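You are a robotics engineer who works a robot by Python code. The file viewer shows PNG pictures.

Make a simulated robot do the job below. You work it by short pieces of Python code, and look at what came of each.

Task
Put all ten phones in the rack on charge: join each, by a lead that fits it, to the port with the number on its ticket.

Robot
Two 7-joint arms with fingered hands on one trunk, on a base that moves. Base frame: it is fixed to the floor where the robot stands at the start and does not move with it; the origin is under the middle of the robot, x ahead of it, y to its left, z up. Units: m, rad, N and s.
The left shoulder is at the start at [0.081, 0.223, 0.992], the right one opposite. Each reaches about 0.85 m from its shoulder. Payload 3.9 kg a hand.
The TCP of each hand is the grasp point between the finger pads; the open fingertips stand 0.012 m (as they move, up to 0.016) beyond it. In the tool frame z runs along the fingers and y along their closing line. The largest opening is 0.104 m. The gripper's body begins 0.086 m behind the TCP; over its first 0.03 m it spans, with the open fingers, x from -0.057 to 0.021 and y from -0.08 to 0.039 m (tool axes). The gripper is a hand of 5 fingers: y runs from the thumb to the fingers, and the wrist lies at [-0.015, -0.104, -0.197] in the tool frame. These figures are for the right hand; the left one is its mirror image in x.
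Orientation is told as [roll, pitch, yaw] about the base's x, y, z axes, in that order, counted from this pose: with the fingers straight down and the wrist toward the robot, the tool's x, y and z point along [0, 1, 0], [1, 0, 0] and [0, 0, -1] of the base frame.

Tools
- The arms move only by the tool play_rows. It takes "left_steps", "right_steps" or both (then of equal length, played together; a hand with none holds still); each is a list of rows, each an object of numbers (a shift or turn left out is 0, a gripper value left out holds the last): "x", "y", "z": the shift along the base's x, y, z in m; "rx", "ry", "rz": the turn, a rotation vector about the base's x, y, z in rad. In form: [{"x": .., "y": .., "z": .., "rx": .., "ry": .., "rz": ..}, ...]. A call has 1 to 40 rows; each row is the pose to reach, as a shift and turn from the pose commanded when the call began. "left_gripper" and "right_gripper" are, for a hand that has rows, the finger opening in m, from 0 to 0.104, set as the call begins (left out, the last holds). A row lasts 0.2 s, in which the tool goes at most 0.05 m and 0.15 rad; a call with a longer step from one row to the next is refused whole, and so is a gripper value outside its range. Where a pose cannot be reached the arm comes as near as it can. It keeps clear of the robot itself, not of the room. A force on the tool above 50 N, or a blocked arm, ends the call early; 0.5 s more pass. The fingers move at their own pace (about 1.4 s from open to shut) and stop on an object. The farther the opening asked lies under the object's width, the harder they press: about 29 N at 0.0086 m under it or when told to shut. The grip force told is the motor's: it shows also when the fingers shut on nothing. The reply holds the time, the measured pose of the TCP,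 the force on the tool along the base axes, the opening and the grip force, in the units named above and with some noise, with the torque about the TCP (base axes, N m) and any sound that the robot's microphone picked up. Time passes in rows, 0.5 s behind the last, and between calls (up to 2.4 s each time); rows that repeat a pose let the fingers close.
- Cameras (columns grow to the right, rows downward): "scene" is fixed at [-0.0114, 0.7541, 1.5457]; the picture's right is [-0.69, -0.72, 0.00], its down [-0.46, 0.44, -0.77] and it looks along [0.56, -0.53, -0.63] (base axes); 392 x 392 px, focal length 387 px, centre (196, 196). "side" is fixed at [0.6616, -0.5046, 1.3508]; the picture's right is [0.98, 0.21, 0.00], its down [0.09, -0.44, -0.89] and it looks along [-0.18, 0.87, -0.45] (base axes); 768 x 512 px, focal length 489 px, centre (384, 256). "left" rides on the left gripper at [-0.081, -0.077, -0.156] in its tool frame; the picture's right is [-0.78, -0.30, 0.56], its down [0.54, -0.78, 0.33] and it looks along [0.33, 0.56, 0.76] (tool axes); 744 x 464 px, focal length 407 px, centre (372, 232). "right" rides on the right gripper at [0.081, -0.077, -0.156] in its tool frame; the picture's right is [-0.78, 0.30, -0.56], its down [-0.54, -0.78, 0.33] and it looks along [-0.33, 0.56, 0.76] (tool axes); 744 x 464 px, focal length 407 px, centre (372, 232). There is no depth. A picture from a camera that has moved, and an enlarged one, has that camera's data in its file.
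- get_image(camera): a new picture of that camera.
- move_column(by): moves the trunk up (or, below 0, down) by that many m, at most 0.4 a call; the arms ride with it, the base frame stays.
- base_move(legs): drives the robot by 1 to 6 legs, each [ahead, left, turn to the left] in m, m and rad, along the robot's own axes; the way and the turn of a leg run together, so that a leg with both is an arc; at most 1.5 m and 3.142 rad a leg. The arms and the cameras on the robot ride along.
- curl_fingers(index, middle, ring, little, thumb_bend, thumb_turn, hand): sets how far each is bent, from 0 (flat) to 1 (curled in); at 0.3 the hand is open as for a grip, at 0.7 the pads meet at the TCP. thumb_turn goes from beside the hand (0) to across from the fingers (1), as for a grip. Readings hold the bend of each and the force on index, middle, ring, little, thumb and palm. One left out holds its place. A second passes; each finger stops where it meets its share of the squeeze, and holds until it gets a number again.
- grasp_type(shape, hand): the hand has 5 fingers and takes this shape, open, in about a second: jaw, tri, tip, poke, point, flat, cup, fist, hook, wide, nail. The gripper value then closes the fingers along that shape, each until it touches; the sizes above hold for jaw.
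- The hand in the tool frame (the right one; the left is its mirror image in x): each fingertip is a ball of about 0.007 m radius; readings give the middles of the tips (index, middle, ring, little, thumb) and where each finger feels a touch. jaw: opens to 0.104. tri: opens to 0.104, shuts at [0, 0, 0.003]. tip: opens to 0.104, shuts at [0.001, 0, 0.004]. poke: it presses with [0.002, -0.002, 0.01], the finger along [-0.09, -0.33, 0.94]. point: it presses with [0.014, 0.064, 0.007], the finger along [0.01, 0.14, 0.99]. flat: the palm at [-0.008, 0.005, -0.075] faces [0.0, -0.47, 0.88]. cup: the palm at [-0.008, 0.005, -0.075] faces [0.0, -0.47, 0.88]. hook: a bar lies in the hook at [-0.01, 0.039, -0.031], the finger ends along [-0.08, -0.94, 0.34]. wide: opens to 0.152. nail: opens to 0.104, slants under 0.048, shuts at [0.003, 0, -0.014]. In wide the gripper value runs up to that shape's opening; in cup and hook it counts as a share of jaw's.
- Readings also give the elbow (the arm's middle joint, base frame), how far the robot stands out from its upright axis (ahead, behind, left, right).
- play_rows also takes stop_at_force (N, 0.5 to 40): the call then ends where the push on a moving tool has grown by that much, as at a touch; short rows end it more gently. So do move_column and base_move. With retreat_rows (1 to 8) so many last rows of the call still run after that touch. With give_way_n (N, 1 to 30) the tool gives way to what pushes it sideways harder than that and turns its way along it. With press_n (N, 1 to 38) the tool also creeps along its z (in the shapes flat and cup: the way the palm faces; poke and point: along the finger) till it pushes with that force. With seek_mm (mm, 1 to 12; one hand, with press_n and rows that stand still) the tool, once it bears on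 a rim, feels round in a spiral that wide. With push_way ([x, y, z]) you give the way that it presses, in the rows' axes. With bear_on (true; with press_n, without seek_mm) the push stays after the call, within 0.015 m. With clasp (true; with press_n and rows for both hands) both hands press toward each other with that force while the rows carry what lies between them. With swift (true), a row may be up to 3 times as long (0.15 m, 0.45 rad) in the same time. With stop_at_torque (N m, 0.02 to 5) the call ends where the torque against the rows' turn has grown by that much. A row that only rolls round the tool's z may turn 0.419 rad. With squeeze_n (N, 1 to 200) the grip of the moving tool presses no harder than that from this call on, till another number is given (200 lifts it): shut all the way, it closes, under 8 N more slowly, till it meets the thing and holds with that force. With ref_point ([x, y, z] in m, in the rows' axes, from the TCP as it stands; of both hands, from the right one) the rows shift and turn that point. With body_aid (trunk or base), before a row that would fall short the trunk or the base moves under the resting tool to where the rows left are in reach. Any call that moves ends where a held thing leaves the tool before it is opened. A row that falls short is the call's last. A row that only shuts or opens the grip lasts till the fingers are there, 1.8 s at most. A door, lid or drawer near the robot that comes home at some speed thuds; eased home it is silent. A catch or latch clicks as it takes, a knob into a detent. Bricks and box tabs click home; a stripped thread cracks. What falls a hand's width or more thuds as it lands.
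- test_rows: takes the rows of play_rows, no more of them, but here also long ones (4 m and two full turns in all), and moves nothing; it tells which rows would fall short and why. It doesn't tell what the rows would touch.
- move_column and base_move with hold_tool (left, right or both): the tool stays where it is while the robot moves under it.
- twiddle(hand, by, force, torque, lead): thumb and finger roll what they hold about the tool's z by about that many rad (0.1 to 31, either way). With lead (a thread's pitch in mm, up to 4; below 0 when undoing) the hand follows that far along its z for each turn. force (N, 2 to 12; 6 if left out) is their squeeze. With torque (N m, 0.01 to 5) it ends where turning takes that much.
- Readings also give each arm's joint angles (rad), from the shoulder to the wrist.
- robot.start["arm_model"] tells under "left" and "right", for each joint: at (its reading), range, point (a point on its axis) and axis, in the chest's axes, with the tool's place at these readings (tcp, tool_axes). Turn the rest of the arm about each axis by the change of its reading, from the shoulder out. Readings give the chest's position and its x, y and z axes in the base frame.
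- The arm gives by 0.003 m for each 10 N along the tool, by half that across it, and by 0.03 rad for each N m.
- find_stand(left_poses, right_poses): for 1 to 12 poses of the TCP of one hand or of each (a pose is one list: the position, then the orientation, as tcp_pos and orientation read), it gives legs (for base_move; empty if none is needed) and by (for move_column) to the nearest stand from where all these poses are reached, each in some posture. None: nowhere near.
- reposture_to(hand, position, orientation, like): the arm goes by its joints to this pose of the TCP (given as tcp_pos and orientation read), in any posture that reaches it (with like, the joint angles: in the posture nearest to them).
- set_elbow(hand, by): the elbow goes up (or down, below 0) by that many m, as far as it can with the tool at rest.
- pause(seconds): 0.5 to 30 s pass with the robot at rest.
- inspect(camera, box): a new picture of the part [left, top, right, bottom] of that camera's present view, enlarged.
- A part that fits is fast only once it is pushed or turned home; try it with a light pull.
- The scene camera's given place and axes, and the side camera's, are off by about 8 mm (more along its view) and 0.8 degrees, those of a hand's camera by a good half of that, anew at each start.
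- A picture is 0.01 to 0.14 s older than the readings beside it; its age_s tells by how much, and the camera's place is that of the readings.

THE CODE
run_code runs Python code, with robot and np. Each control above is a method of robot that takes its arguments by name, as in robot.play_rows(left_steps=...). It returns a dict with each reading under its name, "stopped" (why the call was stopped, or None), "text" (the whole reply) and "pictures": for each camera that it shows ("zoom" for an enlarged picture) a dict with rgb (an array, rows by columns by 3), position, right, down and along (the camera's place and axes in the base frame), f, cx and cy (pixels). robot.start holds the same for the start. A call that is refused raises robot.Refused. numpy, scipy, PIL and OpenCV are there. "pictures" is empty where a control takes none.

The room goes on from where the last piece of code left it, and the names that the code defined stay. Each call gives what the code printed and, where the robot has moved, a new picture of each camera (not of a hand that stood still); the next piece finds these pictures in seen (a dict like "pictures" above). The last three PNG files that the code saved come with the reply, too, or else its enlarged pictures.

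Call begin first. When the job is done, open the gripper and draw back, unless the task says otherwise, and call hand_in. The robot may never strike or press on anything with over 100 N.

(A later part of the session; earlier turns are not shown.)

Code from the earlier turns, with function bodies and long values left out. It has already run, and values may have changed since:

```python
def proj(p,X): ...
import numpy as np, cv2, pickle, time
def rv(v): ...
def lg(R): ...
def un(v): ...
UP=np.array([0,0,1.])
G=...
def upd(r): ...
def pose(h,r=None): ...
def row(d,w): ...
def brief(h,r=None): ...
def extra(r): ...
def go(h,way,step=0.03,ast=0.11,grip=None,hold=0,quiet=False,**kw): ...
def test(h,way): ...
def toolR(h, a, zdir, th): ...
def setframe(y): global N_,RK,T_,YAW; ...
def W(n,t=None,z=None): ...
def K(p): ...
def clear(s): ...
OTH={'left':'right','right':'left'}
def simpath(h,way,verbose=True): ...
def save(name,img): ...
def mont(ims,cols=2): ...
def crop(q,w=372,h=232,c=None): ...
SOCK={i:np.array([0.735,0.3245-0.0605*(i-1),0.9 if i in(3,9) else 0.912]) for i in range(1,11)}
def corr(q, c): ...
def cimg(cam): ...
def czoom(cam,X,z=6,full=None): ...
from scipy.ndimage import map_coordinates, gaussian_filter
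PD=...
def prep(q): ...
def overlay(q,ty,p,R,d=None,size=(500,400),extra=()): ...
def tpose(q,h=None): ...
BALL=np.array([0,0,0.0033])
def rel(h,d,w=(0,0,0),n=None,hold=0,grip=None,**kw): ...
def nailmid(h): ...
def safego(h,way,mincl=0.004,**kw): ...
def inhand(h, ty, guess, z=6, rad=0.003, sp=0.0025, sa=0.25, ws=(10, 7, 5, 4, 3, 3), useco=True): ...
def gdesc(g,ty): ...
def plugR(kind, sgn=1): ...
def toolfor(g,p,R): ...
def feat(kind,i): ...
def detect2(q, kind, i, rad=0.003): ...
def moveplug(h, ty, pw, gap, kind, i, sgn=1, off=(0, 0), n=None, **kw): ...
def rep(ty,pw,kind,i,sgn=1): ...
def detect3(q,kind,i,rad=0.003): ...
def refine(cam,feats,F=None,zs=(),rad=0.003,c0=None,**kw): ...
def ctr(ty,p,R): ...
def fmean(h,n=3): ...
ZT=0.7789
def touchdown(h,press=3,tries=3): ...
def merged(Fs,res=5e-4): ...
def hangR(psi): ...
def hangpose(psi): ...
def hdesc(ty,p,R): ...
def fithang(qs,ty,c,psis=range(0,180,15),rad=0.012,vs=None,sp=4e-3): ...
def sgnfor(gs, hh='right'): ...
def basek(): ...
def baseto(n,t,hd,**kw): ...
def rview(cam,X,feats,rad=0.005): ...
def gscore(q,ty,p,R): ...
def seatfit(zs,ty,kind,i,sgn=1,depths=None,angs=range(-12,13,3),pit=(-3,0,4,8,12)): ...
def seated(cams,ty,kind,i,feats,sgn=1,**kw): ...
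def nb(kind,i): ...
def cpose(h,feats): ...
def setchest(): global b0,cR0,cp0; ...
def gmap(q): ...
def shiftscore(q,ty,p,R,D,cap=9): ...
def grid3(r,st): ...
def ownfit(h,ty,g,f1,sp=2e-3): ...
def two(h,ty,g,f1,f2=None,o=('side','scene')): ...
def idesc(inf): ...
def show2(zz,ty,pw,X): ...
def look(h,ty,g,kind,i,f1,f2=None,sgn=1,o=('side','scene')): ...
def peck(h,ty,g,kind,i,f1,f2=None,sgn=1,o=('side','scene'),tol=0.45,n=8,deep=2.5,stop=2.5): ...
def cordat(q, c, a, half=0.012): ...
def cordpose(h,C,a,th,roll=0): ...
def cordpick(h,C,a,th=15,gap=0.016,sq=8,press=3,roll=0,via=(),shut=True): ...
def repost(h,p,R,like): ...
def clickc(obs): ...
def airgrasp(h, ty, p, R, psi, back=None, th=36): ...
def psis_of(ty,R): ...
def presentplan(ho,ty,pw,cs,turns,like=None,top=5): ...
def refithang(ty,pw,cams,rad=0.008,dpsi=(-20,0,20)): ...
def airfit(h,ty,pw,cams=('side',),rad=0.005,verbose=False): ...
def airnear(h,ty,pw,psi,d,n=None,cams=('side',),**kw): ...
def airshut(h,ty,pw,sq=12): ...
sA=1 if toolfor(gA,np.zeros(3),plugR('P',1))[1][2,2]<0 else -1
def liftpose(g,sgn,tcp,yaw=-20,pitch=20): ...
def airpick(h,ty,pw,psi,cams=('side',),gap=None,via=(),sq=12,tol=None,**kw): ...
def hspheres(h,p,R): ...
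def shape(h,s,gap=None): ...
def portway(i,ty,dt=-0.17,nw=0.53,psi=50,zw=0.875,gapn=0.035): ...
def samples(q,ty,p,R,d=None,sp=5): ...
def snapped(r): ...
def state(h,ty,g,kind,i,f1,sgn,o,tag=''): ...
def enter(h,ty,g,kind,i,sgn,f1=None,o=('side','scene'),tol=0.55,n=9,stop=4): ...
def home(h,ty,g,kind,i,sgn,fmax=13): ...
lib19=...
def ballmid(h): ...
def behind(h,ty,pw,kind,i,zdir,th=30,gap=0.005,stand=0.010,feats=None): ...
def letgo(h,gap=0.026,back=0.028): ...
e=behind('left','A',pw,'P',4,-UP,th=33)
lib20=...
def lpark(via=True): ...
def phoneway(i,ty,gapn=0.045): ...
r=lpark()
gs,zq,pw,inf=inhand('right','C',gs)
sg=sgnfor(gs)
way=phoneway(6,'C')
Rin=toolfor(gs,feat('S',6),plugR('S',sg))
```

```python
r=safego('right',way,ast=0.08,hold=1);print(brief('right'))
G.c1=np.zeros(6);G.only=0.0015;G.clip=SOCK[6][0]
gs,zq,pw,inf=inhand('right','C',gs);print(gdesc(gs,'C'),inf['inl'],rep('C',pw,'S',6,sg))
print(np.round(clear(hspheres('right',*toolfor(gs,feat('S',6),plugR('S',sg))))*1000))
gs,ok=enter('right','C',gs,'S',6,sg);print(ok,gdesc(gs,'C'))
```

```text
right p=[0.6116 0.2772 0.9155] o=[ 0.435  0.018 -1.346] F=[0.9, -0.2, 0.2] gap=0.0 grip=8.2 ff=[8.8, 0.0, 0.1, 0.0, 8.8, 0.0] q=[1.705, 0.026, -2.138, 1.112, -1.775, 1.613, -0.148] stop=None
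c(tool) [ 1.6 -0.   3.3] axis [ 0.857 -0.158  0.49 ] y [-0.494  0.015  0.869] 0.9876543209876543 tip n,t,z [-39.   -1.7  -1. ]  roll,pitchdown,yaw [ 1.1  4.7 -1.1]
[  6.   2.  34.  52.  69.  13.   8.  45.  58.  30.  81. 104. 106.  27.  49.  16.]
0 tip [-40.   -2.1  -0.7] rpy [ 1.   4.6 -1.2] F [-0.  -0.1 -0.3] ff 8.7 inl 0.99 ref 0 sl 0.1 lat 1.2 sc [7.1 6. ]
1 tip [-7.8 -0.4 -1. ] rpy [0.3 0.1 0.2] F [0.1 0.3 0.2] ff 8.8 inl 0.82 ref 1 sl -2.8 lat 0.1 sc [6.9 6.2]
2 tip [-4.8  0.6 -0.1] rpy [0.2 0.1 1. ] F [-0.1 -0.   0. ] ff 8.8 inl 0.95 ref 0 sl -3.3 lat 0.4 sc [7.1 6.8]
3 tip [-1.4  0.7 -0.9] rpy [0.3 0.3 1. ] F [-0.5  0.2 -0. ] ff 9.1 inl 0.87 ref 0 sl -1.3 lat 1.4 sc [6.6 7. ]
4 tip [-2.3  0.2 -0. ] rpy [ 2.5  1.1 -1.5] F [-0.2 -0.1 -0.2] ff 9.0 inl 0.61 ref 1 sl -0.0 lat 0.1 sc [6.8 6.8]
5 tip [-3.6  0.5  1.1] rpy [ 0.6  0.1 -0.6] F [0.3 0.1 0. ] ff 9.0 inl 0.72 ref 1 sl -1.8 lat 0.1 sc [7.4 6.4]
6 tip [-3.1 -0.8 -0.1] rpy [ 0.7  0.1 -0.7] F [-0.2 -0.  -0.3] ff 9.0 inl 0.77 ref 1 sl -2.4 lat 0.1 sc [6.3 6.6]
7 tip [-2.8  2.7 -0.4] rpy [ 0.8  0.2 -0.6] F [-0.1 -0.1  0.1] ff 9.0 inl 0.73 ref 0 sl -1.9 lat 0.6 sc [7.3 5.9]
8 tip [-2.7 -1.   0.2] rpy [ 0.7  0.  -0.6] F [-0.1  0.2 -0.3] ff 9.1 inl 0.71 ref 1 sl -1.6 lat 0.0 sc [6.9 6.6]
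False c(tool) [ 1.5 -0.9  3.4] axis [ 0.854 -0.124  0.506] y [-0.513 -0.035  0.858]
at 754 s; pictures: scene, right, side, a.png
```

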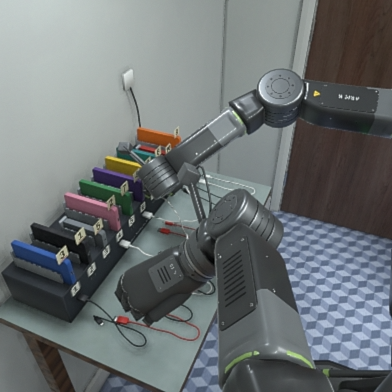

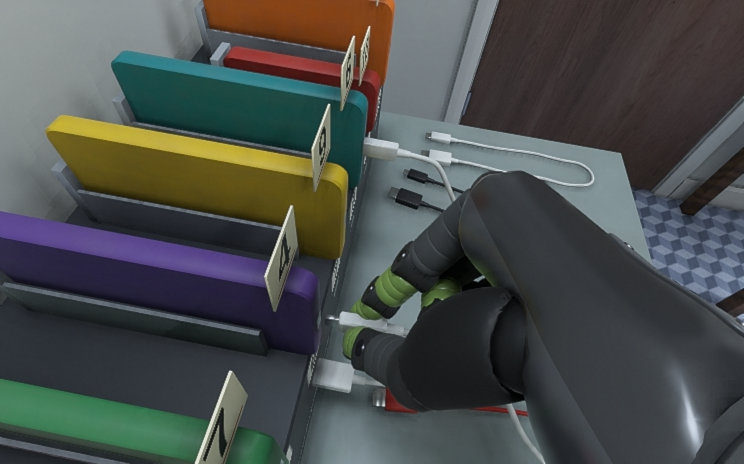

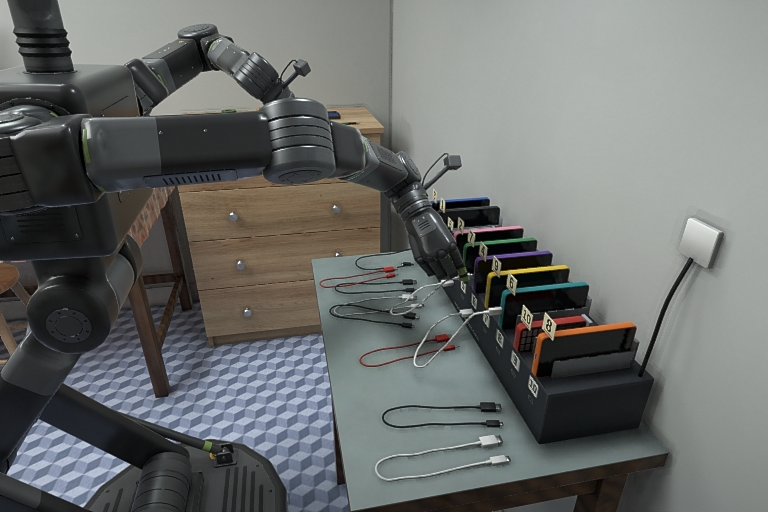

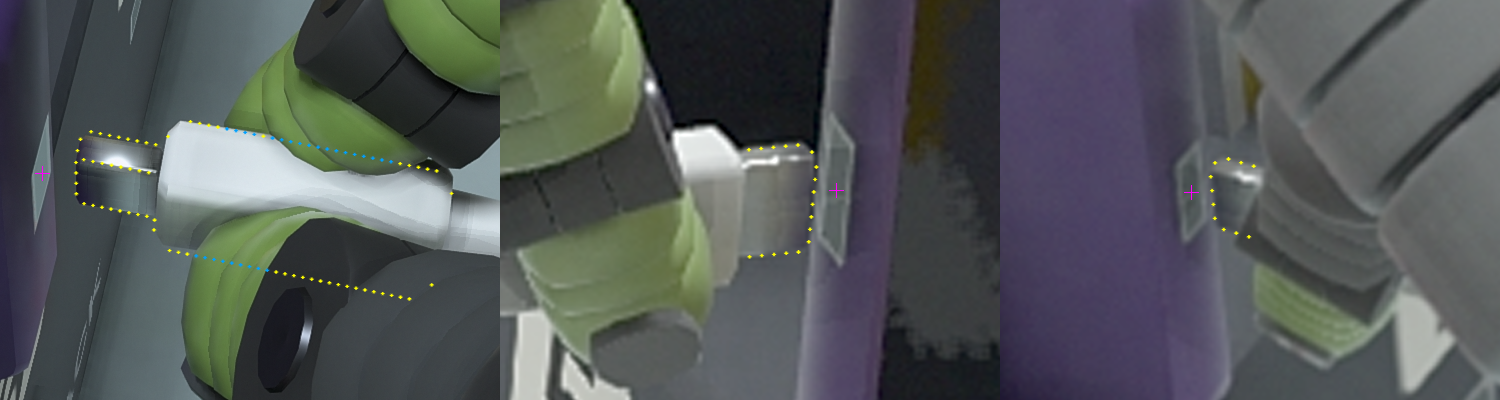

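```python
lib18b='''
def jog(h,d,back=0.003):
    # a sideways correction that always ends with a forward stroke, so that the joints' play is taken up alike
    d=np.array(d);pts=[d*0.5-N_*back*0.6,d-N_*back,d-N_*back*0.66,d-N_*back*0.33,d,d]
    r=upd(robot.play_rows(**{h+'_steps':[row(p,np.zeros(3)) for p in pts]}));ex=extra(r)
    if ex:print('  !',ex)
    return r
def enter(h,ty,g,kind,i,sgn,f1=None,o=('side','scene'),tol=0.55,n=9,stop=4):
    f1=f1 or [(kind,i)]+nb(kind,i)[:6];G.clip=feat(kind,i)@N_;ok=False;jogged=False
    for k in range(n):
        pw,g,e,w,F,inf=state(h,ty,g,kind,i,f1,sgn,o,'%d %s'%(k,np.round((K(pose(h)[0])-K(feat(kind,i)))*1000,1)));lat=max(abs(e[1]),abs(e[2]))
        if G.r[h+'_finger forces'][0]<0.8:print('lost');break
        if inf['inl']<0.45:print('bad fit');break
        if e[0]>0.7 and lat<1.3:ok=True;break
        if k==n-1 or lat>12 or (lat>4 and e[0]>-5):break
        if e[0]<-12 or (np.abs(w).max()>2.6 and e[0]<-1.2 and F[0]>-0.8):
            moveplug(h,ty,pw,0.008 if e[0]<-12 else 0.006,kind,i,sgn,stop_at_force=3);rel(h,N_*0.002,n=2,hold=1)
        elif lat<tol and -4.5<e[0] and F[0]>-0.8:rel(h,W(3.6-e[0],-e[1]*0.3,-e[2]*0.3)*1e-3,n=int((3.6-e[0])/0.6)+1,stop_at_force=stop)
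        else:jog(h,W((-2.6-e[0])*0.9,-e[1]*0.85,-e[2]*0.85)*1e-3)
    show2(G.last[2],ty,pw,feat(kind,i));G.ent=(e,w,F)
    return g,ok
'''
open('lib18.py','a').write(lib18b);exec(lib18b)
gs,ok=enter('right','C',gs,'S',6,sg);print(ok,gdesc(gs,'C'))
```

```text
0 [-21.6  -2.2   2.6] tip [-2.7 -1.   0.3] rpy [ 0.8  0.1 -0.6] F [ 0.  -0.1  0.3] ff 9.1 inl 0.72 ref 1 sl -0.7 lat 0.1 sc [6.9 6.4]
1 [-22.2  -1.7   1.8] tip [-2.5 -0.4 -1.6] rpy [ 0.8 -0.1 -0.6] F [-0.  -0.2 -0.1] ff 9.1 inl 0.77 ref 1 sl -1.0 lat 0.0 sc [6.8 6.3]
2 [-22.2  -0.9   3.7] tip [-2.4 -0.2  1.2] rpy [-0.8 -0.3 -0.1] F [-0.  -0.4  0.1] ff 8.8 inl 0.84 ref 1 sl 0.2 lat 0.1 sc [7.  6.7]
3 [-22.9  -1.4   2.8] tip [-3.1 -0.2  0.5] rpy [-1.4 -0.4  0.9] F [ 0.   0.2 -0.1] ff 8.7 inl 0.90 ref 1 sl -1.6 lat 0.0 sc [6.8 6.6]
  ! ["stopped in row 12 (right hand): the force on the tool changed by as much as was asked; the commanded pose now lies on the row's line, as far along as the tool got"]
4 [-17.9  -0.7   2.4] tip [0.4 0.8 0.4] rpy [-1.6 -3.9  0.9] F [-2.5 -0.8 -0.8] ff 8.9 inl 0.85 ref 0 sl -2.1 lat 1.3 sc [7.3 6.8]
5 [-19.2  -0.9   2. ] tip [-0.5  0.1  0.8] rpy [-2.1 -2.   1.9] F [-0.4 -0.2 -0.3] ff 8.0 inl 0.88 ref 1 sl -0.4 lat 0.0 sc [6.7 5.1]
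6 [-20.3  -2.5   3.4] tip [-1.8 -0.5  1.1] rpy [-2.1 -2.   2.6] F [ 0.  -0.  -0.1] ff 8.0 inl 0.91 ref 1 sl -0.1 lat 0.1 sc [7. 6.]
7 [-23.1  -0.1   1.8] tip [-3.8  0.9 -0.8] rpy [-0.  -0.4 -1.2] F [ 0.1 -0.2 -0.2] ff 8.1 inl 0.90 ref 0 sl 1.0 lat 1.4 sc [6.9 6.4]
8 [-23.5  -2.1   1.2] tip [-4.  -0.1 -0.7] rpy [ 0.1 -0.5 -1.2] F [-0.2  0.2  0. ] ff 8.0 inl 0.90 ref 0 sl -0.3 lat 0.2 sc [6.5 7. ]
False c(tool) [ 1.8 -0.7  3.4] axis [ 0.872 -0.153  0.464] y [-0.47  -0.001  0.883]
at 774 s; pictures: scene, side, a.png
```

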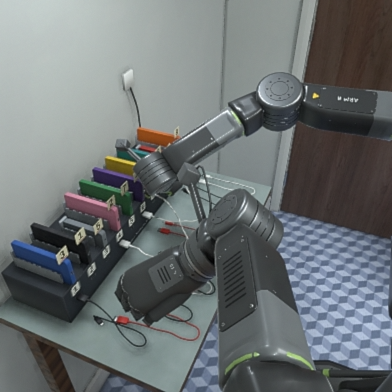

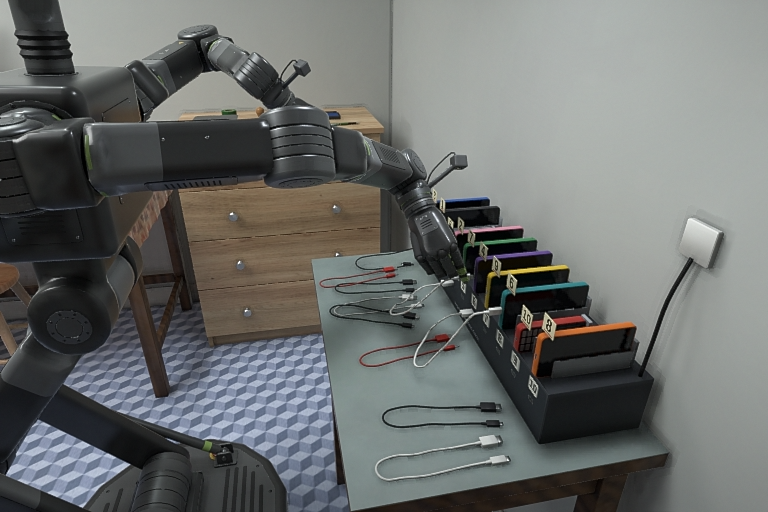

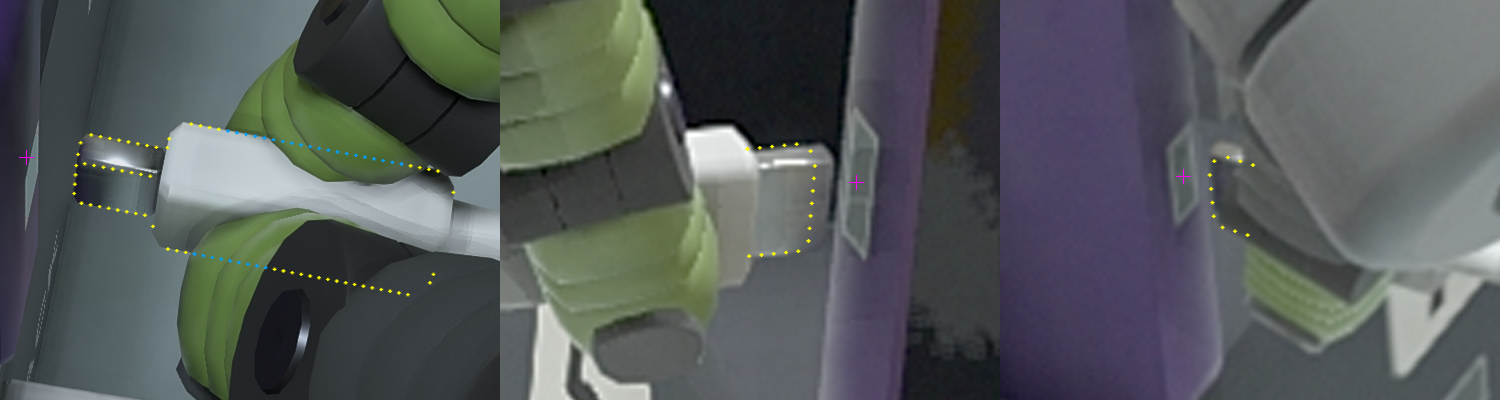

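```python
f1=[('S',6)]+nb('S',6)[:6];print(f1,G.c1*1000)
F=cimg('right');c,inf=refine('right',f1,F,[],rad=0.005);print(c*1000,inf)
ims=[]
for kind,i in f1+[('P',8),('S',9),('P',9)]:
    X=feat(kind,i);u,v=proj(F,X)
    if not(8<u<736 and 8<v<456):continue
    z=czoom('right',X,full=F);uv,s=detect3(z,kind,i,0.005);im=z['rgb'].copy();a,b=proj(z,X);cv2.drawMarker(im,(int(a),int(b)),(255,0,255),cv2.MARKER_CROSS,10,1);cv2.drawMarker(im,(int(uv[0]),int(uv[1])),(0,255,0),cv2.MARKER_CROSS,10,1)
    ims.append(crop(dict(rgb=im),250,250,(int(a),int(b))));print(kind,i,round(s),np.round(uv-[a,b],1),'gz %.3f'%(un(X-F['position'])@N_))
save('a.png',mont(ims,6))
```

```text
[('S', 6), ('P', 5), ('P', 7), ('P', 8), ('S', 5), ('S', 7), ('S', 4)] [ 0.9296  2.708  -0.4403  2.6419 -0.0059 -0.2812]
[-2.481   7.6521 17.182  18.6754  3.5748 -4.3925] ([('S6', 47, [-9.1, -9.3]), ('P7', 26, [-4.7, -4.4]), ('P8', 22, [-3.7, -4.1]), ('S7', 28, [6.5, -54.7]), 'dropped'], np.float64(0.4), [-2.5, 7.7, 17.2, 18.7, 3.6, -4.4])
S 6 49 [-9.1 -9.3] gz 0.066
P 7 25 [-4.7 -4.5] gz 0.057
P 8 22 [-3.7 -4.1] gz 0.052
S 7 27 [  6.6 -55.2] gz 0.057
P 8 22 [-3.7 -4.1] gz 0.052
S 9 40 [-3.  27.1] gz 0.040
P 9 19 [-3.9  0. ] gz 0.046
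at 774 s; pictures: a.png
```

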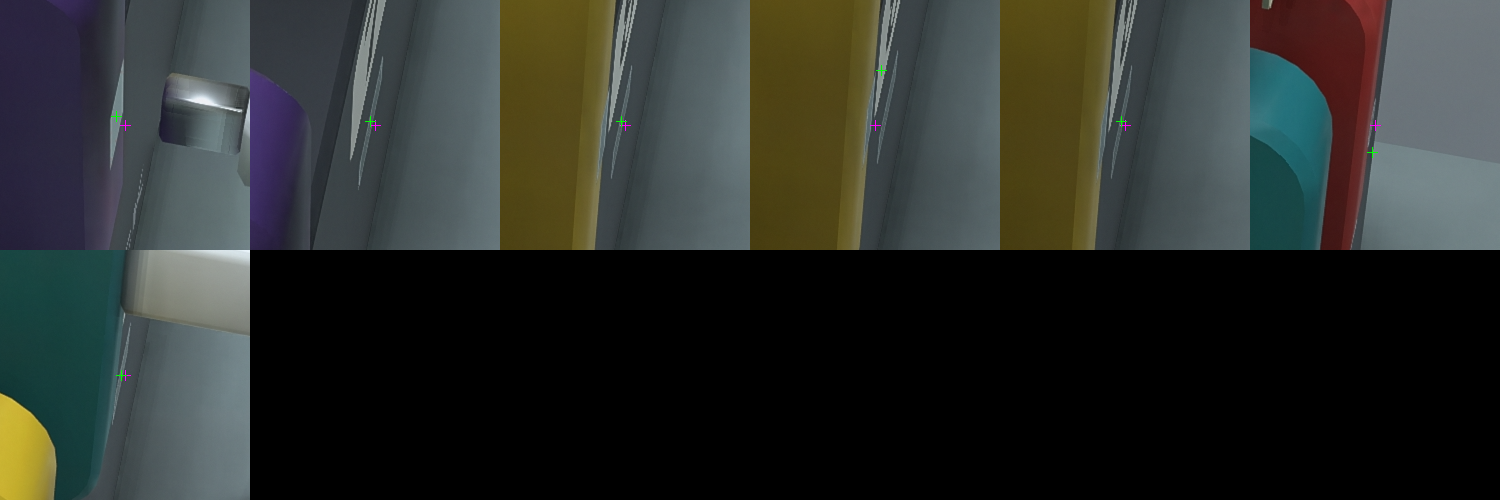

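```python
lib21='''
import itertools
def refine(cam,feats,F=None,zs=(),rad=0.004,c0=None,sp=1.4e-3,sa=2e-3):
    F=F or cimg(cam);obs=[];zs=list(zs);info=[];rad=min(rad,0.0045)
    for kind,i in feats:
        X=feat(kind,i);H,Wd=F['rgb'].shape[:2];u,v=proj(F,X);gz=un(X-F['position'])@N_
        if not(8<u<Wd-8 and 8<v<H-8) or gz<0.03:continue
        q=None
        for z in zs:
            u,v=proj(z,X)
            if 90<u<z['rgb'].shape[1]-90 and 90<v<z['rgb'].shape[0]-90:q=z
        if q is None:q=czoom(cam,X,full=F);zs.append(q)
        if gz>0.2:
            uv,s=detect2(q,kind,i,rad);ok=s>22
            if not ok:uv,s=detect3(q,kind,i,rad);ok=s>25
        else:uv,s=detect3(q,kind,i,rad);ok=s>10
        if ok:
            J=np.array([(proj(corr(q,np.eye(6)[k]*1e-4),X)-proj(q,X))/1e-4 for k in range(6)]).T
            obs.append((J,uv-proj(q,X),kind+str(i),s))
    if not obs:return np.zeros(6),([],0,None)
    Pm=np.diag(1/np.r_[[sp]*3,[sa]*3]**2);best=None
    for m in itertools.product((0,1),repeat=len(obs)):
        if not any(m):continue
        J=np.vstack([o[0] for o,k in zip(obs,m) if k])/1.0;y=np.concatenate([o[1] for o,k in zip(obs,m) if k])/1.0
        c=np.linalg.solve(J.T@J+Pm,J.T@y);cost=((J@c-y)**2).sum()+c@Pm@c+sum(8+min(o[3],45)*0.2 for o,k in zip(obs,m) if not k)
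        if best is None or cost<best[0]:best=(cost,c,m,np.abs(J@c-y).max())
    cost,c,m,res=best
    return c,([(o[2],int(o[3]),np.round(o[1],1).tolist()) for o,k in zip(obs,m) if k],round(float(res),1),np.round(c*1000,1).tolist(),[o[2] for o,k in zip(obs,m) if not k])
'''
open('lib21.py','w').write(lib21);exec(lib21)
print(refine('right',f1,F,[])[1])
f1=[('S',6),('P',7),('P',8),('S',7),('P',9)]
gs,ok=enter('right','C',gs,'S',6,sg,f1=f1,o=('side',));print(ok,gdesc(gs,'C'))
```

```text
([('S6', 47, [-8.9, -11.3]), ('P7', 25, [-4.9, -3.1]), ('P8', 22, [-3.6, -5.1])], 1.9, [0.8, 1.3, 0.3, 2.5, -0.8, -0.2], ['S7'])
0 [-23.4  -2.4   1.6] tip [-3.6 -0.9 -0.5] rpy [-1.  -0.2  0.4] F [ 0.2 -0.1  0.4] ff 8.4 inl 0.92 ref 1 sl -0.3 lat 0.0 sc [6.8]
1 [-22.1   0.4   2.5] tip [-3.7  0.8 -0.3] rpy [-0.7 -0.2  0.4] F [ 0.   0.1 -0.2] ff 8.5 inl 0.89 ref 1 sl 1.0 lat 0.0 sc [7.]
2 [-19.5  -0.3   2.3] tip [-0.7  0.1 -0.2] rpy [ 0.  -2.  -1.8] F [-0.5 -0.5 -0.1] ff 8.5 inl 0.84 ref 1 sl 0.9 lat 0.1 sc [5.3]
  ! ["stopped in row 8 (right hand): the force on the tool changed by as much as was asked; the commanded pose now lies on the row's line, as far along as the tool got"]
3 [-16.3  -2.    1. ] tip [ 1.7 -0.5 -0.1] rpy [ 1.5 -1.8  1.6] F [-2.8 -0.4  0.2] ff 8.6 inl 0.75 ref 1 sl -1.0 lat 0.1 sc [7.1]
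True c(tool) [ 0.6 -0.6  2.9] axis [ 0.875 -0.198  0.441] y [-0.455 -0.023  0.89 ]
at 783 s; pictures: scene, right, side, a.png
```

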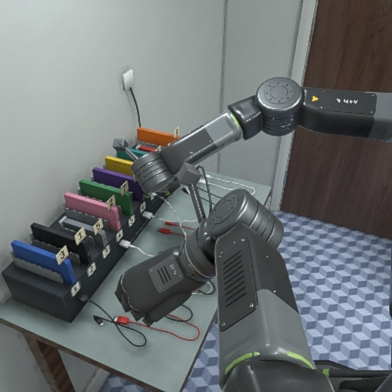

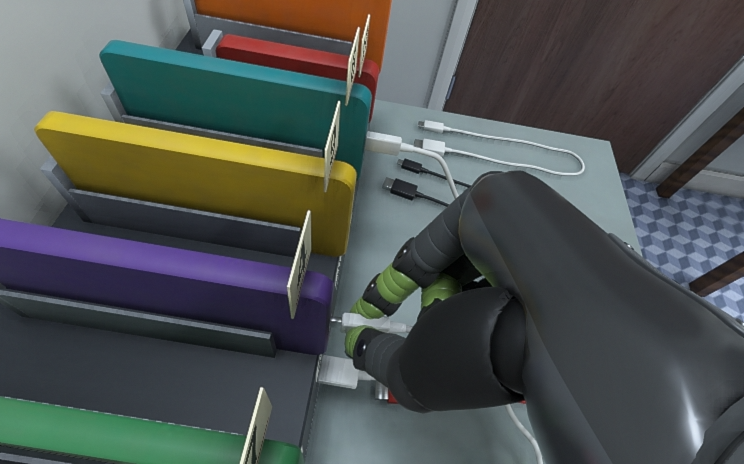

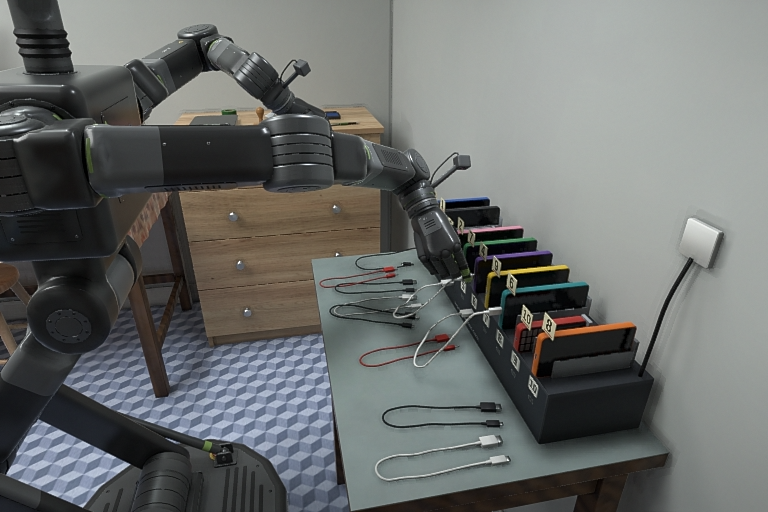

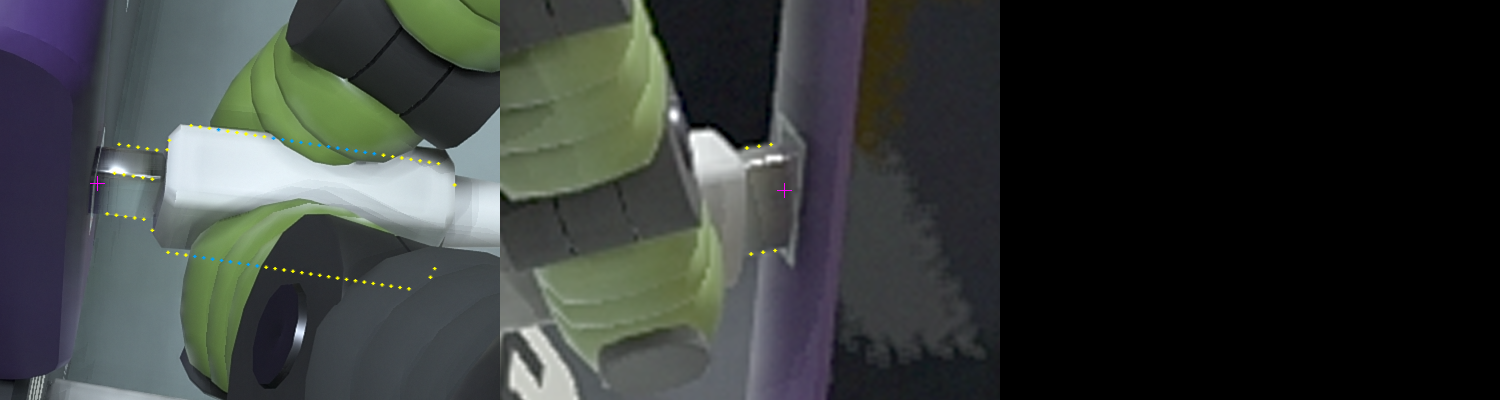

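```python
print(home('right','C',gs,'S',6,sg))
save('a.png',mont([crop(czoom('right',feat('S',6)-N_*0.008),500,400),cv2.resize(crop(czoom('side',feat('S',6)-N_*0.008),250,200),(500,400))]))
```

```text
! ['heard: snap']
right p=[0.6579 0.2982 0.9156] o=[ 0.499  0.008 -1.34 ] F=[-7.1, -2.3, -1.6] gap=0.0 grip=8.3 ff=[8.2, 0.1, 0.1, 0.1, 8.5, 0.1] q=[1.541, -0.028, -1.899, 0.815, -2.087, 1.663, -0.328] stop=None [[0.002, 0.0044, 0.0058], [-0.0012, -0.007, 0.0029]]
True
at 787 s; pictures: scene, right, side, a.png
```

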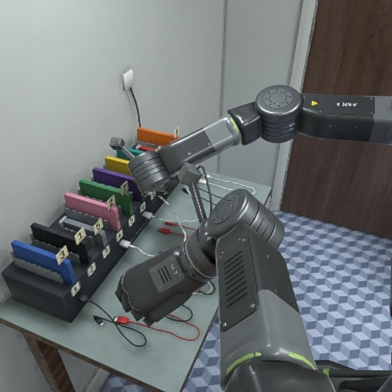

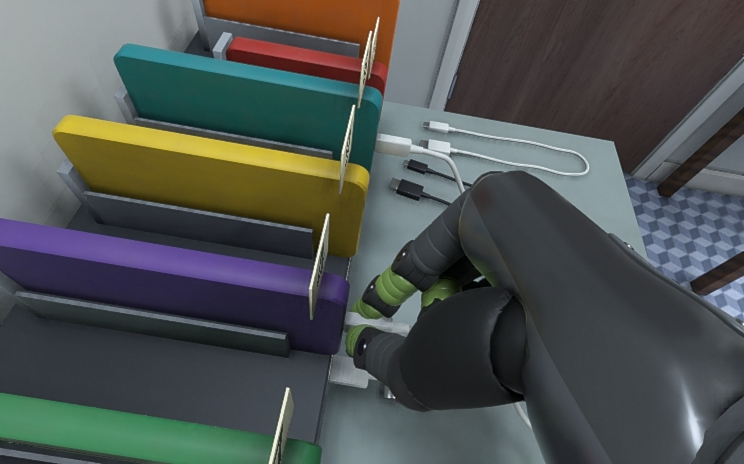

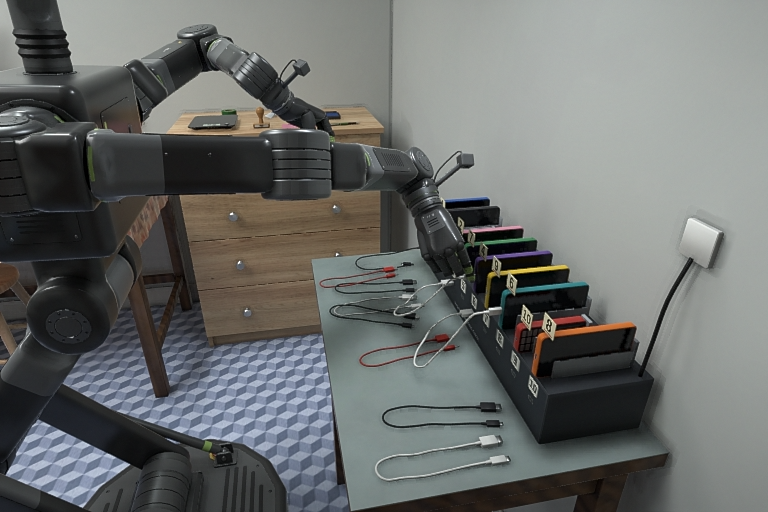

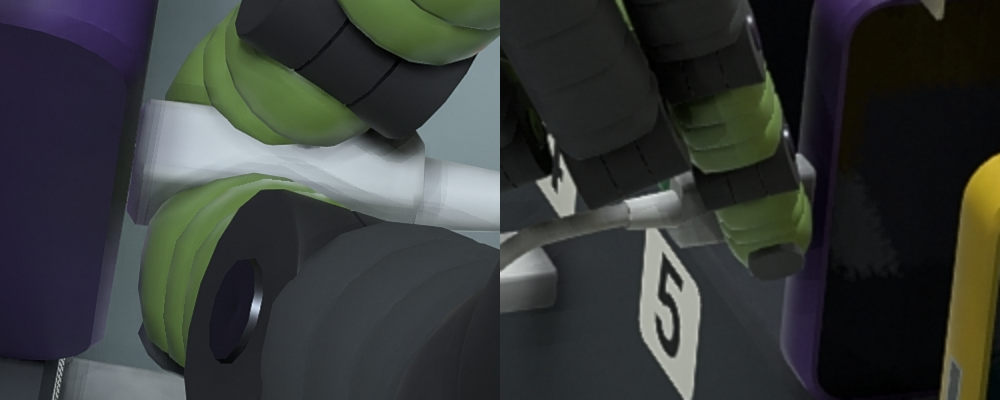

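```python
lib22='''
def rleave(i,ty):
    F=fmean('right')
    if F[0]<-2:rel('right',N_*F[0]*0.0005,n=4)
    rel('right',[0,0,0],n=1,hold=6,grip=0.028);rel('right',W(-0.03,0,0.045),n=5,hold=1,stop_at_force=4);G.used|={('S',i)}
    L=PD[ty][3]*1e-3
    return seated(['right','side'],ty,'S',i,nb('S',i)[:6],sgn=sg,angs=(-4,0,4),pit=(0,4),depths=[L-0.002,L-0.001,L,L+0.0007])
def rsurvey(t,n=0.50):
    p,R=pose('right');way=[(p+W(-0.07,0,0.05),R),(W(n,t,1.03),toolR('right',N_*0.8+T_*0.6,-UP,15))]
    return safego('right',way,hold=1)
'''
open('lib22.py','w').write(lib22);exec(lib22)
pw=rleave(6,'C');G.clip=None
r=rsurvey(-0.02,0.47);print(brief('right'))
Fs=[cimg('right'),cimg('left')];save('b.png',merged(Fs))
```

```text
seated? tip n,t,z [ 7.1 -0.3  0.2]  roll,pitchdown,yaw [1.6 0.  0.5] of 6.5 inl 1.00 score 14.0
right p=[0.4416 0.1669 1.0316] o=[ 0.258  0.001 -0.524] F=[0.7, -0.6, -0.2] gap=0.0263 grip=0.2 ff=[0.0, 0.2, 0.0, 0.1, 0.0, 0.1] q=[2.122, 0.579, -1.991, 2.323, -1.855, 1.642, -0.44] stop=None
at 797 s; pictures: scene, right, side, a.png, b.png
```

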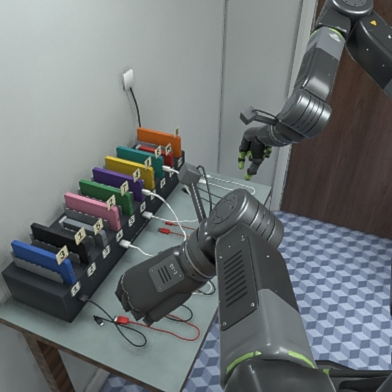

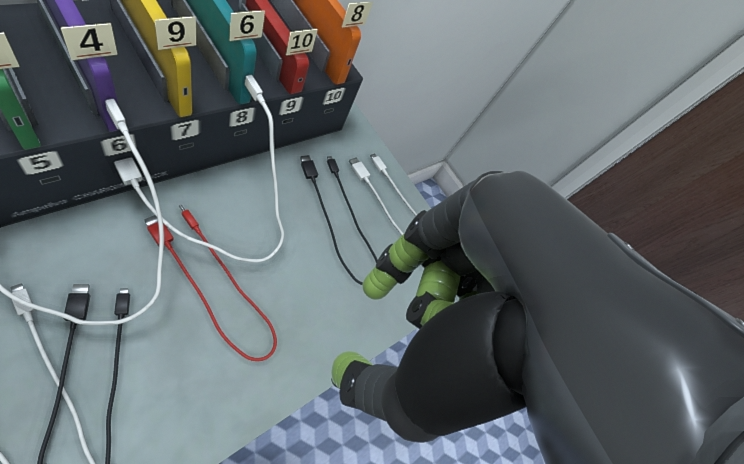

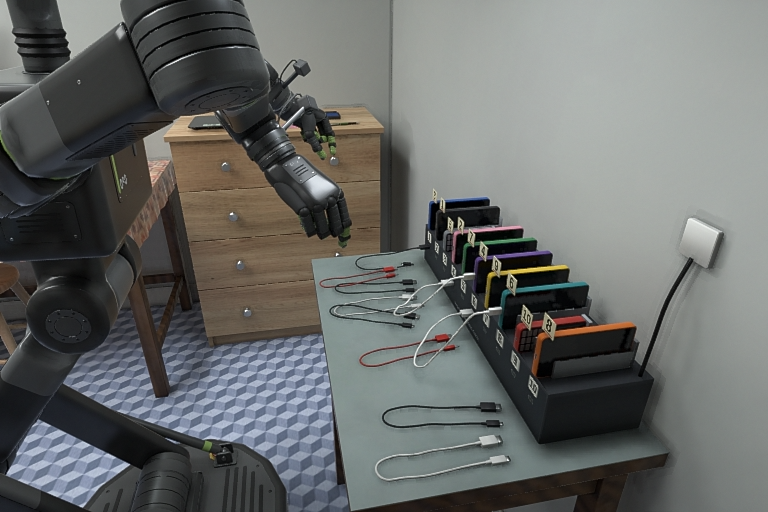

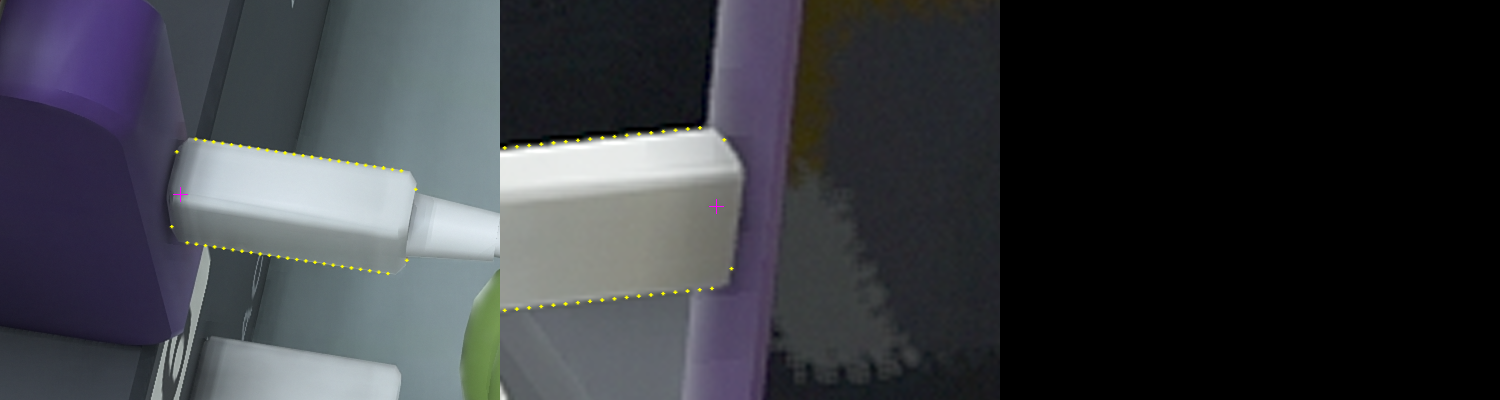

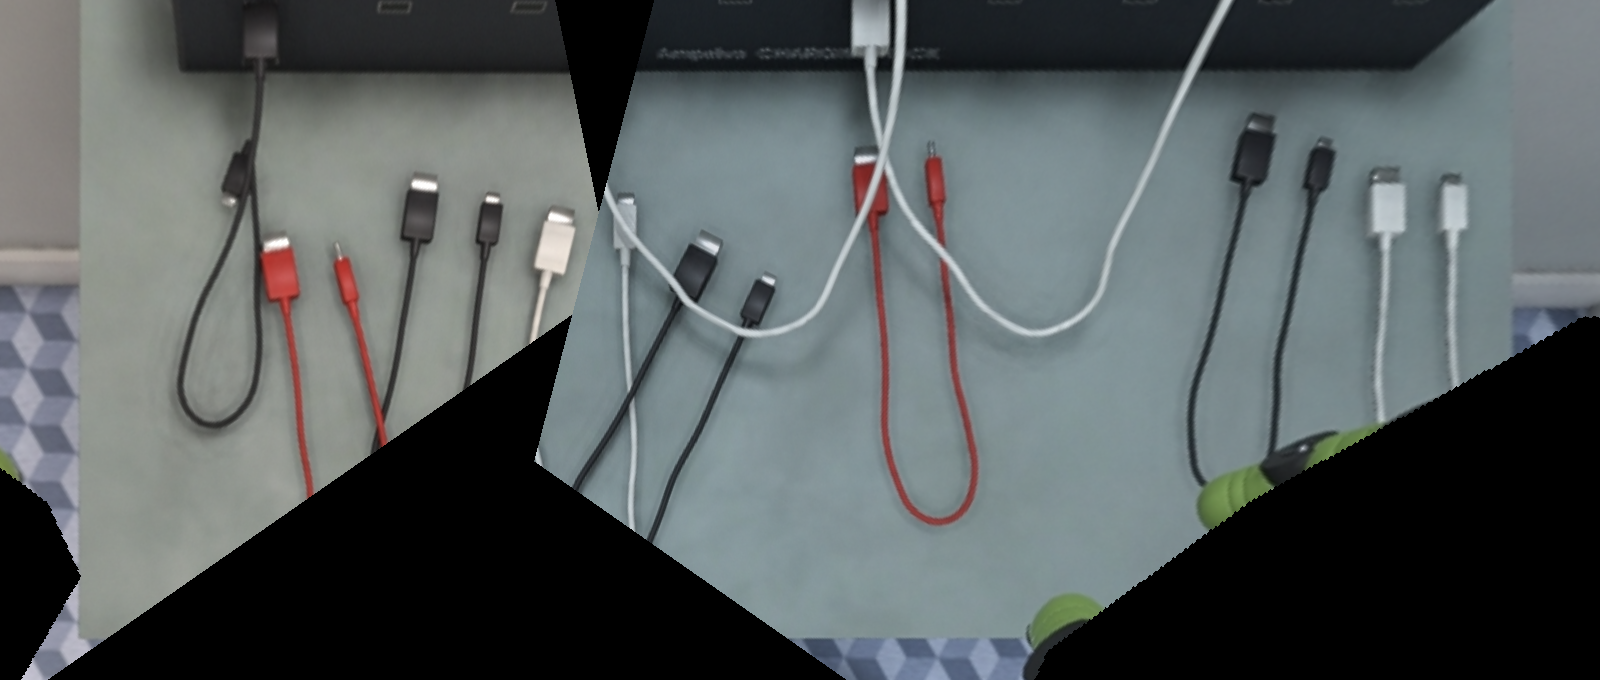

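```python
lib23='''
def cordlift(h,c,a=0,via=(),gap=0.012,F=None):
    C=W(c[0],c[1],ZT+0.0018)
    def tp(C):
        Rg=toolR(h,hangR(a),-UP,0);b=C.copy();b[2]=ZT+0.008;return b-Rg@nailmid(h),Rg
    pg,Rg=tp(C)
    r=safego(h,list(via)+[(pg+UP*0.11,Rg)],hold=0,mincl=0.01)
    if r is None or r['stopped']:return False
    shape(h,'nail');r=safego(h,[(pg+UP*0.10,Rg)],grip=gap,hold=4);r=safego(h,[(pg+UP*0.028,Rg)],hold=1,mincl=0.01)
    if r is None or r['stopped']:return False
    q=cimg(h);zq=czoom(h,C,z=4,full=q);C2,s=cordat(zq,c,a,0.009);print('cord',np.round(K(C2),4),round(s));G.im=[crop(zq,500,400)]
    pg,Rg=tp(C2);pt,Rt=tpose(q);rel(h,pg+UP*0.006-pt,lg(Rg@Rt.T),n=5,hold=1)
    r=touchdown(h,3);q=cimg(h);pt,Rt=tpose(q);print('off',np.round(K(pt-pg)*1000,1),r[h+'_finger forces'],r.get(h+'_touch'));G.im.append(crop(czoom(h,C2,z=4,full=q),500,400))
    r=rel(h,[0,0,0],n=1,hold=8,grip=0.0,squeeze_n=5,press_n=3,push_way=[0,0,-1])
    r=rel(h,UP*0.024,n=3,hold=1);print('lift',r[h+'_finger_gap'],r[h+'_finger forces'][::4],r['stopped'])
    G.im.append(crop(czoom('side',C2+UP*0.012,z=5),500,400));save('a.png',mont(G.im,3));return True
def raisecord(h,back=0.04,n_end=0.525,dt=0.0):
    p,R=pose(h);k=K(p)
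    return go(h,[(W(k[0]-back,k[1]+dt*0.5,k[2]),R),(W(k[0]-back+0.003,k[1]+dt,k[2]+0.06),R),(W((k[0]-back+n_end)/2,k[1]+dt,k[2]+0.12),R),(W(n_end,k[1]+dt,1.005),R)],step=0.008,hold=2)
'''
open('lib23.py','w').write(lib23);exec(lib23)
cordlift('right',(0.535,-0.2465))
```

```text
cord [ 0.535  -0.244   0.7807] 58
off [-1.4  0.2 -0.9] [2.7, 0.0, 0.0, 0.0, 0.5, 0.0] [[0.0066, 0.0173, -0.0075], None, None, None, [0.0035, -0.0141, -0.006]]
lift 0.0 [0.0, 0.0] None
at 811 s; pictures: scene, right, side, a.png
```

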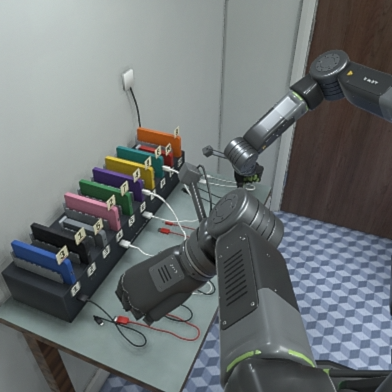

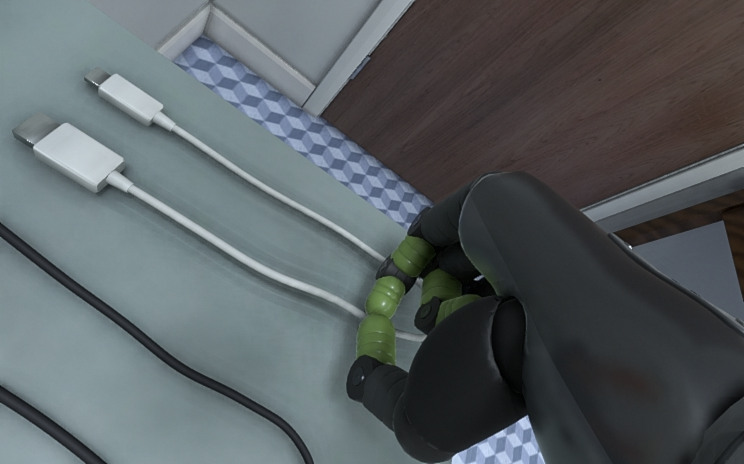

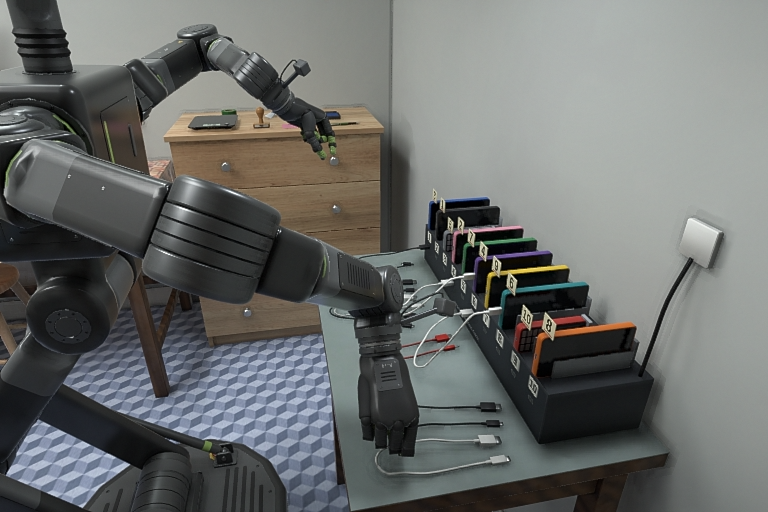

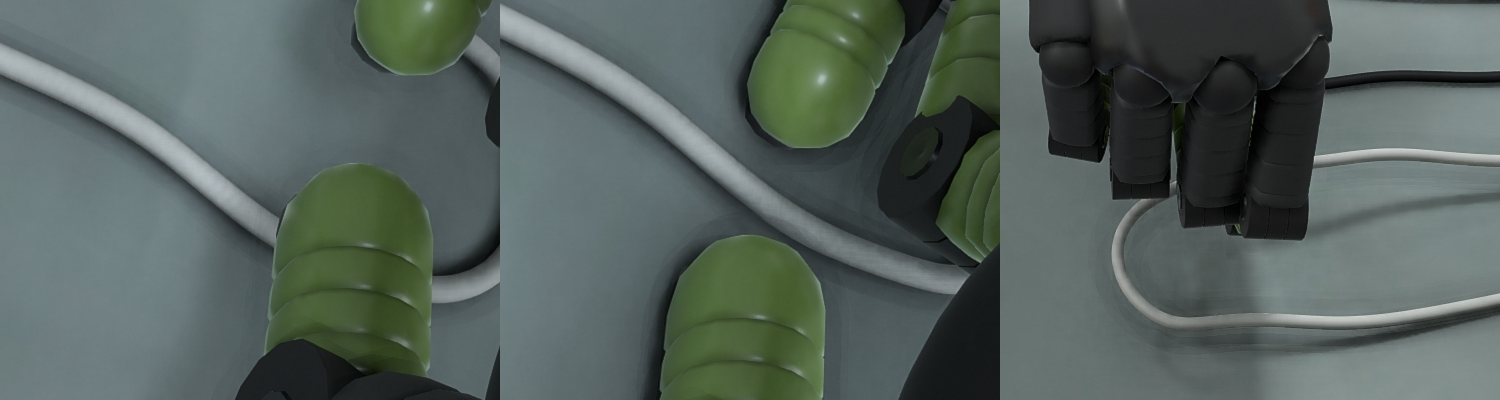

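```python
s=open('lib23.py').read()
s=s.replace("""    q=cimg(h);zq=czoom(h,C,z=4,full=q);C2,s=cordat(zq,c,a,0.009);print('cord',np.round(K(C2),4),round(s));G.im=[crop(zq,500,400)]
    pg,Rg=tp(C2);pt,Rt=tpose(q);rel(h,pg+UP*0.006-pt,lg(Rg@Rt.T),n=5,hold=1)
""","""    pt,Rt=tpose(cimg(h));rel(h,pg+UP*0.008-pt,lg(Rg@Rt.T),n=5,hold=1)
    q=cimg(h);zq=czoom(h,C,z=4,full=q);C2,s=cordat(zq,K(C+hangR(a)*0.006)[:2],a,0.0055);C2=C2-hangR(a)*0.006;print('cord',np.round(K(C2),4),round(s));G.im=[crop(zq,500,400)]
    pg,Rg=tp(C2);pt,Rt=tpose(q);rel(h,pg+UP*0.005-pt,n=3,hold=1)
""")
s+='''
def findhang(ty,c,cams,rad=0.02,psis=range(0,180,20)):
    qs=[czoom(cam,c,z=4 if cam in OTH else 6) for cam in cams];best=None
    # coarse: a 3-D search over the place, the scores of all views added
    for psi in psis:
        R=hangpose(psi);p=c+R[:,0]*PD[ty][0]*5e-4;D=grid3(rad,0.001);tot=0
        for q in qs:
            prep(q)
            if 'gx' not in q:
                s=gaussian_filter(q['sm'],(2,2,0));q['gx']=np.gradient(s,axis=1);q['gy']=np.gradient(s,axis=0)
            S_=samples(q,ty,p,R,sp=max(4,q['f']/((p-q['position'])@q['along'])*2e-3));d=proj(q,p+D)-proj(q,p);st=2 if q['cam'] in OTH else 1
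            lo=np.floor(d.min(0)).astype(int);hi=np.ceil(d.max(0)).astype(int)+st;DU,DV=np.meshgrid(np.arange(lo[0],hi[0]+1,st),np.arange(lo[1],hi[1]+1,st));H,Wd=q['gm'].shape;M=np.zeros(DU.shape)
            for s_ in S_:
                u=np.clip(s_[6]+DU,0,Wd-1).astype(int);v=np.clip(s_[7]+DV,0,H-1).astype(int);M+=np.minimum(np.linalg.norm(q['gx'][v,u]*s_[4]+q['gy'][v,u]*s_[5],axis=2),5)
            M/=len(S_);k=int(q['f']/((p-q['position'])@q['along'])*(0.0022 if q['cam'] in OTH else 0.0007)/st)*2+1;M=cv2.dilate(M,np.ones((k,k),np.uint8))
            ij=np.round((d-lo)/st).astype(int);tot=tot+M[ij[:,1],ij[:,0]]
        if best is None or tot.max()>best[0]:best=(tot.max(),c+D[tot.argmax()],psi)
    p,R,inf=fithang(qs,ty,best[1],rad=0.003);print(hdesc(ty,p,R),'inl %.2f score %.1f'%(inf['inl'],inf['score']),inf['off'].round(1).tolist(),'from guess',np.round(K(ctr(ty,p,R)-c),3))
    G.hq=inf['qs'];save('a.png',mont([overlay(q,ty,p,R,size=(500,392)) for q in G.hq],3));return (p,R),inf
def lstandby(t=None,psi=-60):
    p,R=pose('left');Rs=toolR('left',-UP,hangR(psi),38);t=t if t is not None else basek()[1]+0.24
    return safego('left',[(W(0.49,t,0.97),Rs)],hold=1,grip=0.034,mincl=0.02)
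'''
open('lib23.py','w').write(s);exec(s)
raisecord('right',back=0.02)
r=lstandby();print(brief('left'))
Hp=(W(0.525,0.12,1.005),toolR('right',hangR(45),-UP,0));simpath('right',[Hp]);r=safego('right',[Hp],step=0.015,ast=0.04,hold=2);upd(robot.pause(seconds=1.5));print(brief('right'))
t0=time.time();pw,inf=findhang('A',pose('right')[0]+hangR(45)*0.028-UP*0.128,['side','right']);print(time.time()-t0)
```

```text
left p=[0.3045 0.5329 0.9697] o=[ 0.906 -0.005 -2.206] F=[0.6, -0.4, 0.7] gap=0.0337 grip=0.1 ff=[0.0, 0.0, 0.1, 0.1, 0.0, 0.1] q=[1.649, 1.192, -1.918, 1.613, -0.45, 1.272, 0.262] stop=None
sim maxerr 0.000 minmarg 0.15 clear 0.178 other 0.169 [ 2.    0.05 -1.98  1.7  -1.66  1.62 -0.78]
right p=[0.4342 0.3177 1.0045] o=[ 0.006  0.003 -0.373] F=[0.02, -0.15, -0.22] gap=0.0 grip=5.2 ff=[0.0, 0.0, 0.0, 0.0, 0.1, 0.0] q=[1.957, 0.084, -1.915, 1.724, -1.717, 1.672, -0.78] stop=None
centre [0.5471 0.1498 0.8892] axis [ 0.04  0.06 -1.  ] psi 51 inl 0.93 score 11.7 [[-0.2, -0.0], [-1.7, -3.1]] from guess [0.003 0.009 0.013]
7.183288812637329
at 832 s; pictures: scene, right, left, side, a.png
```

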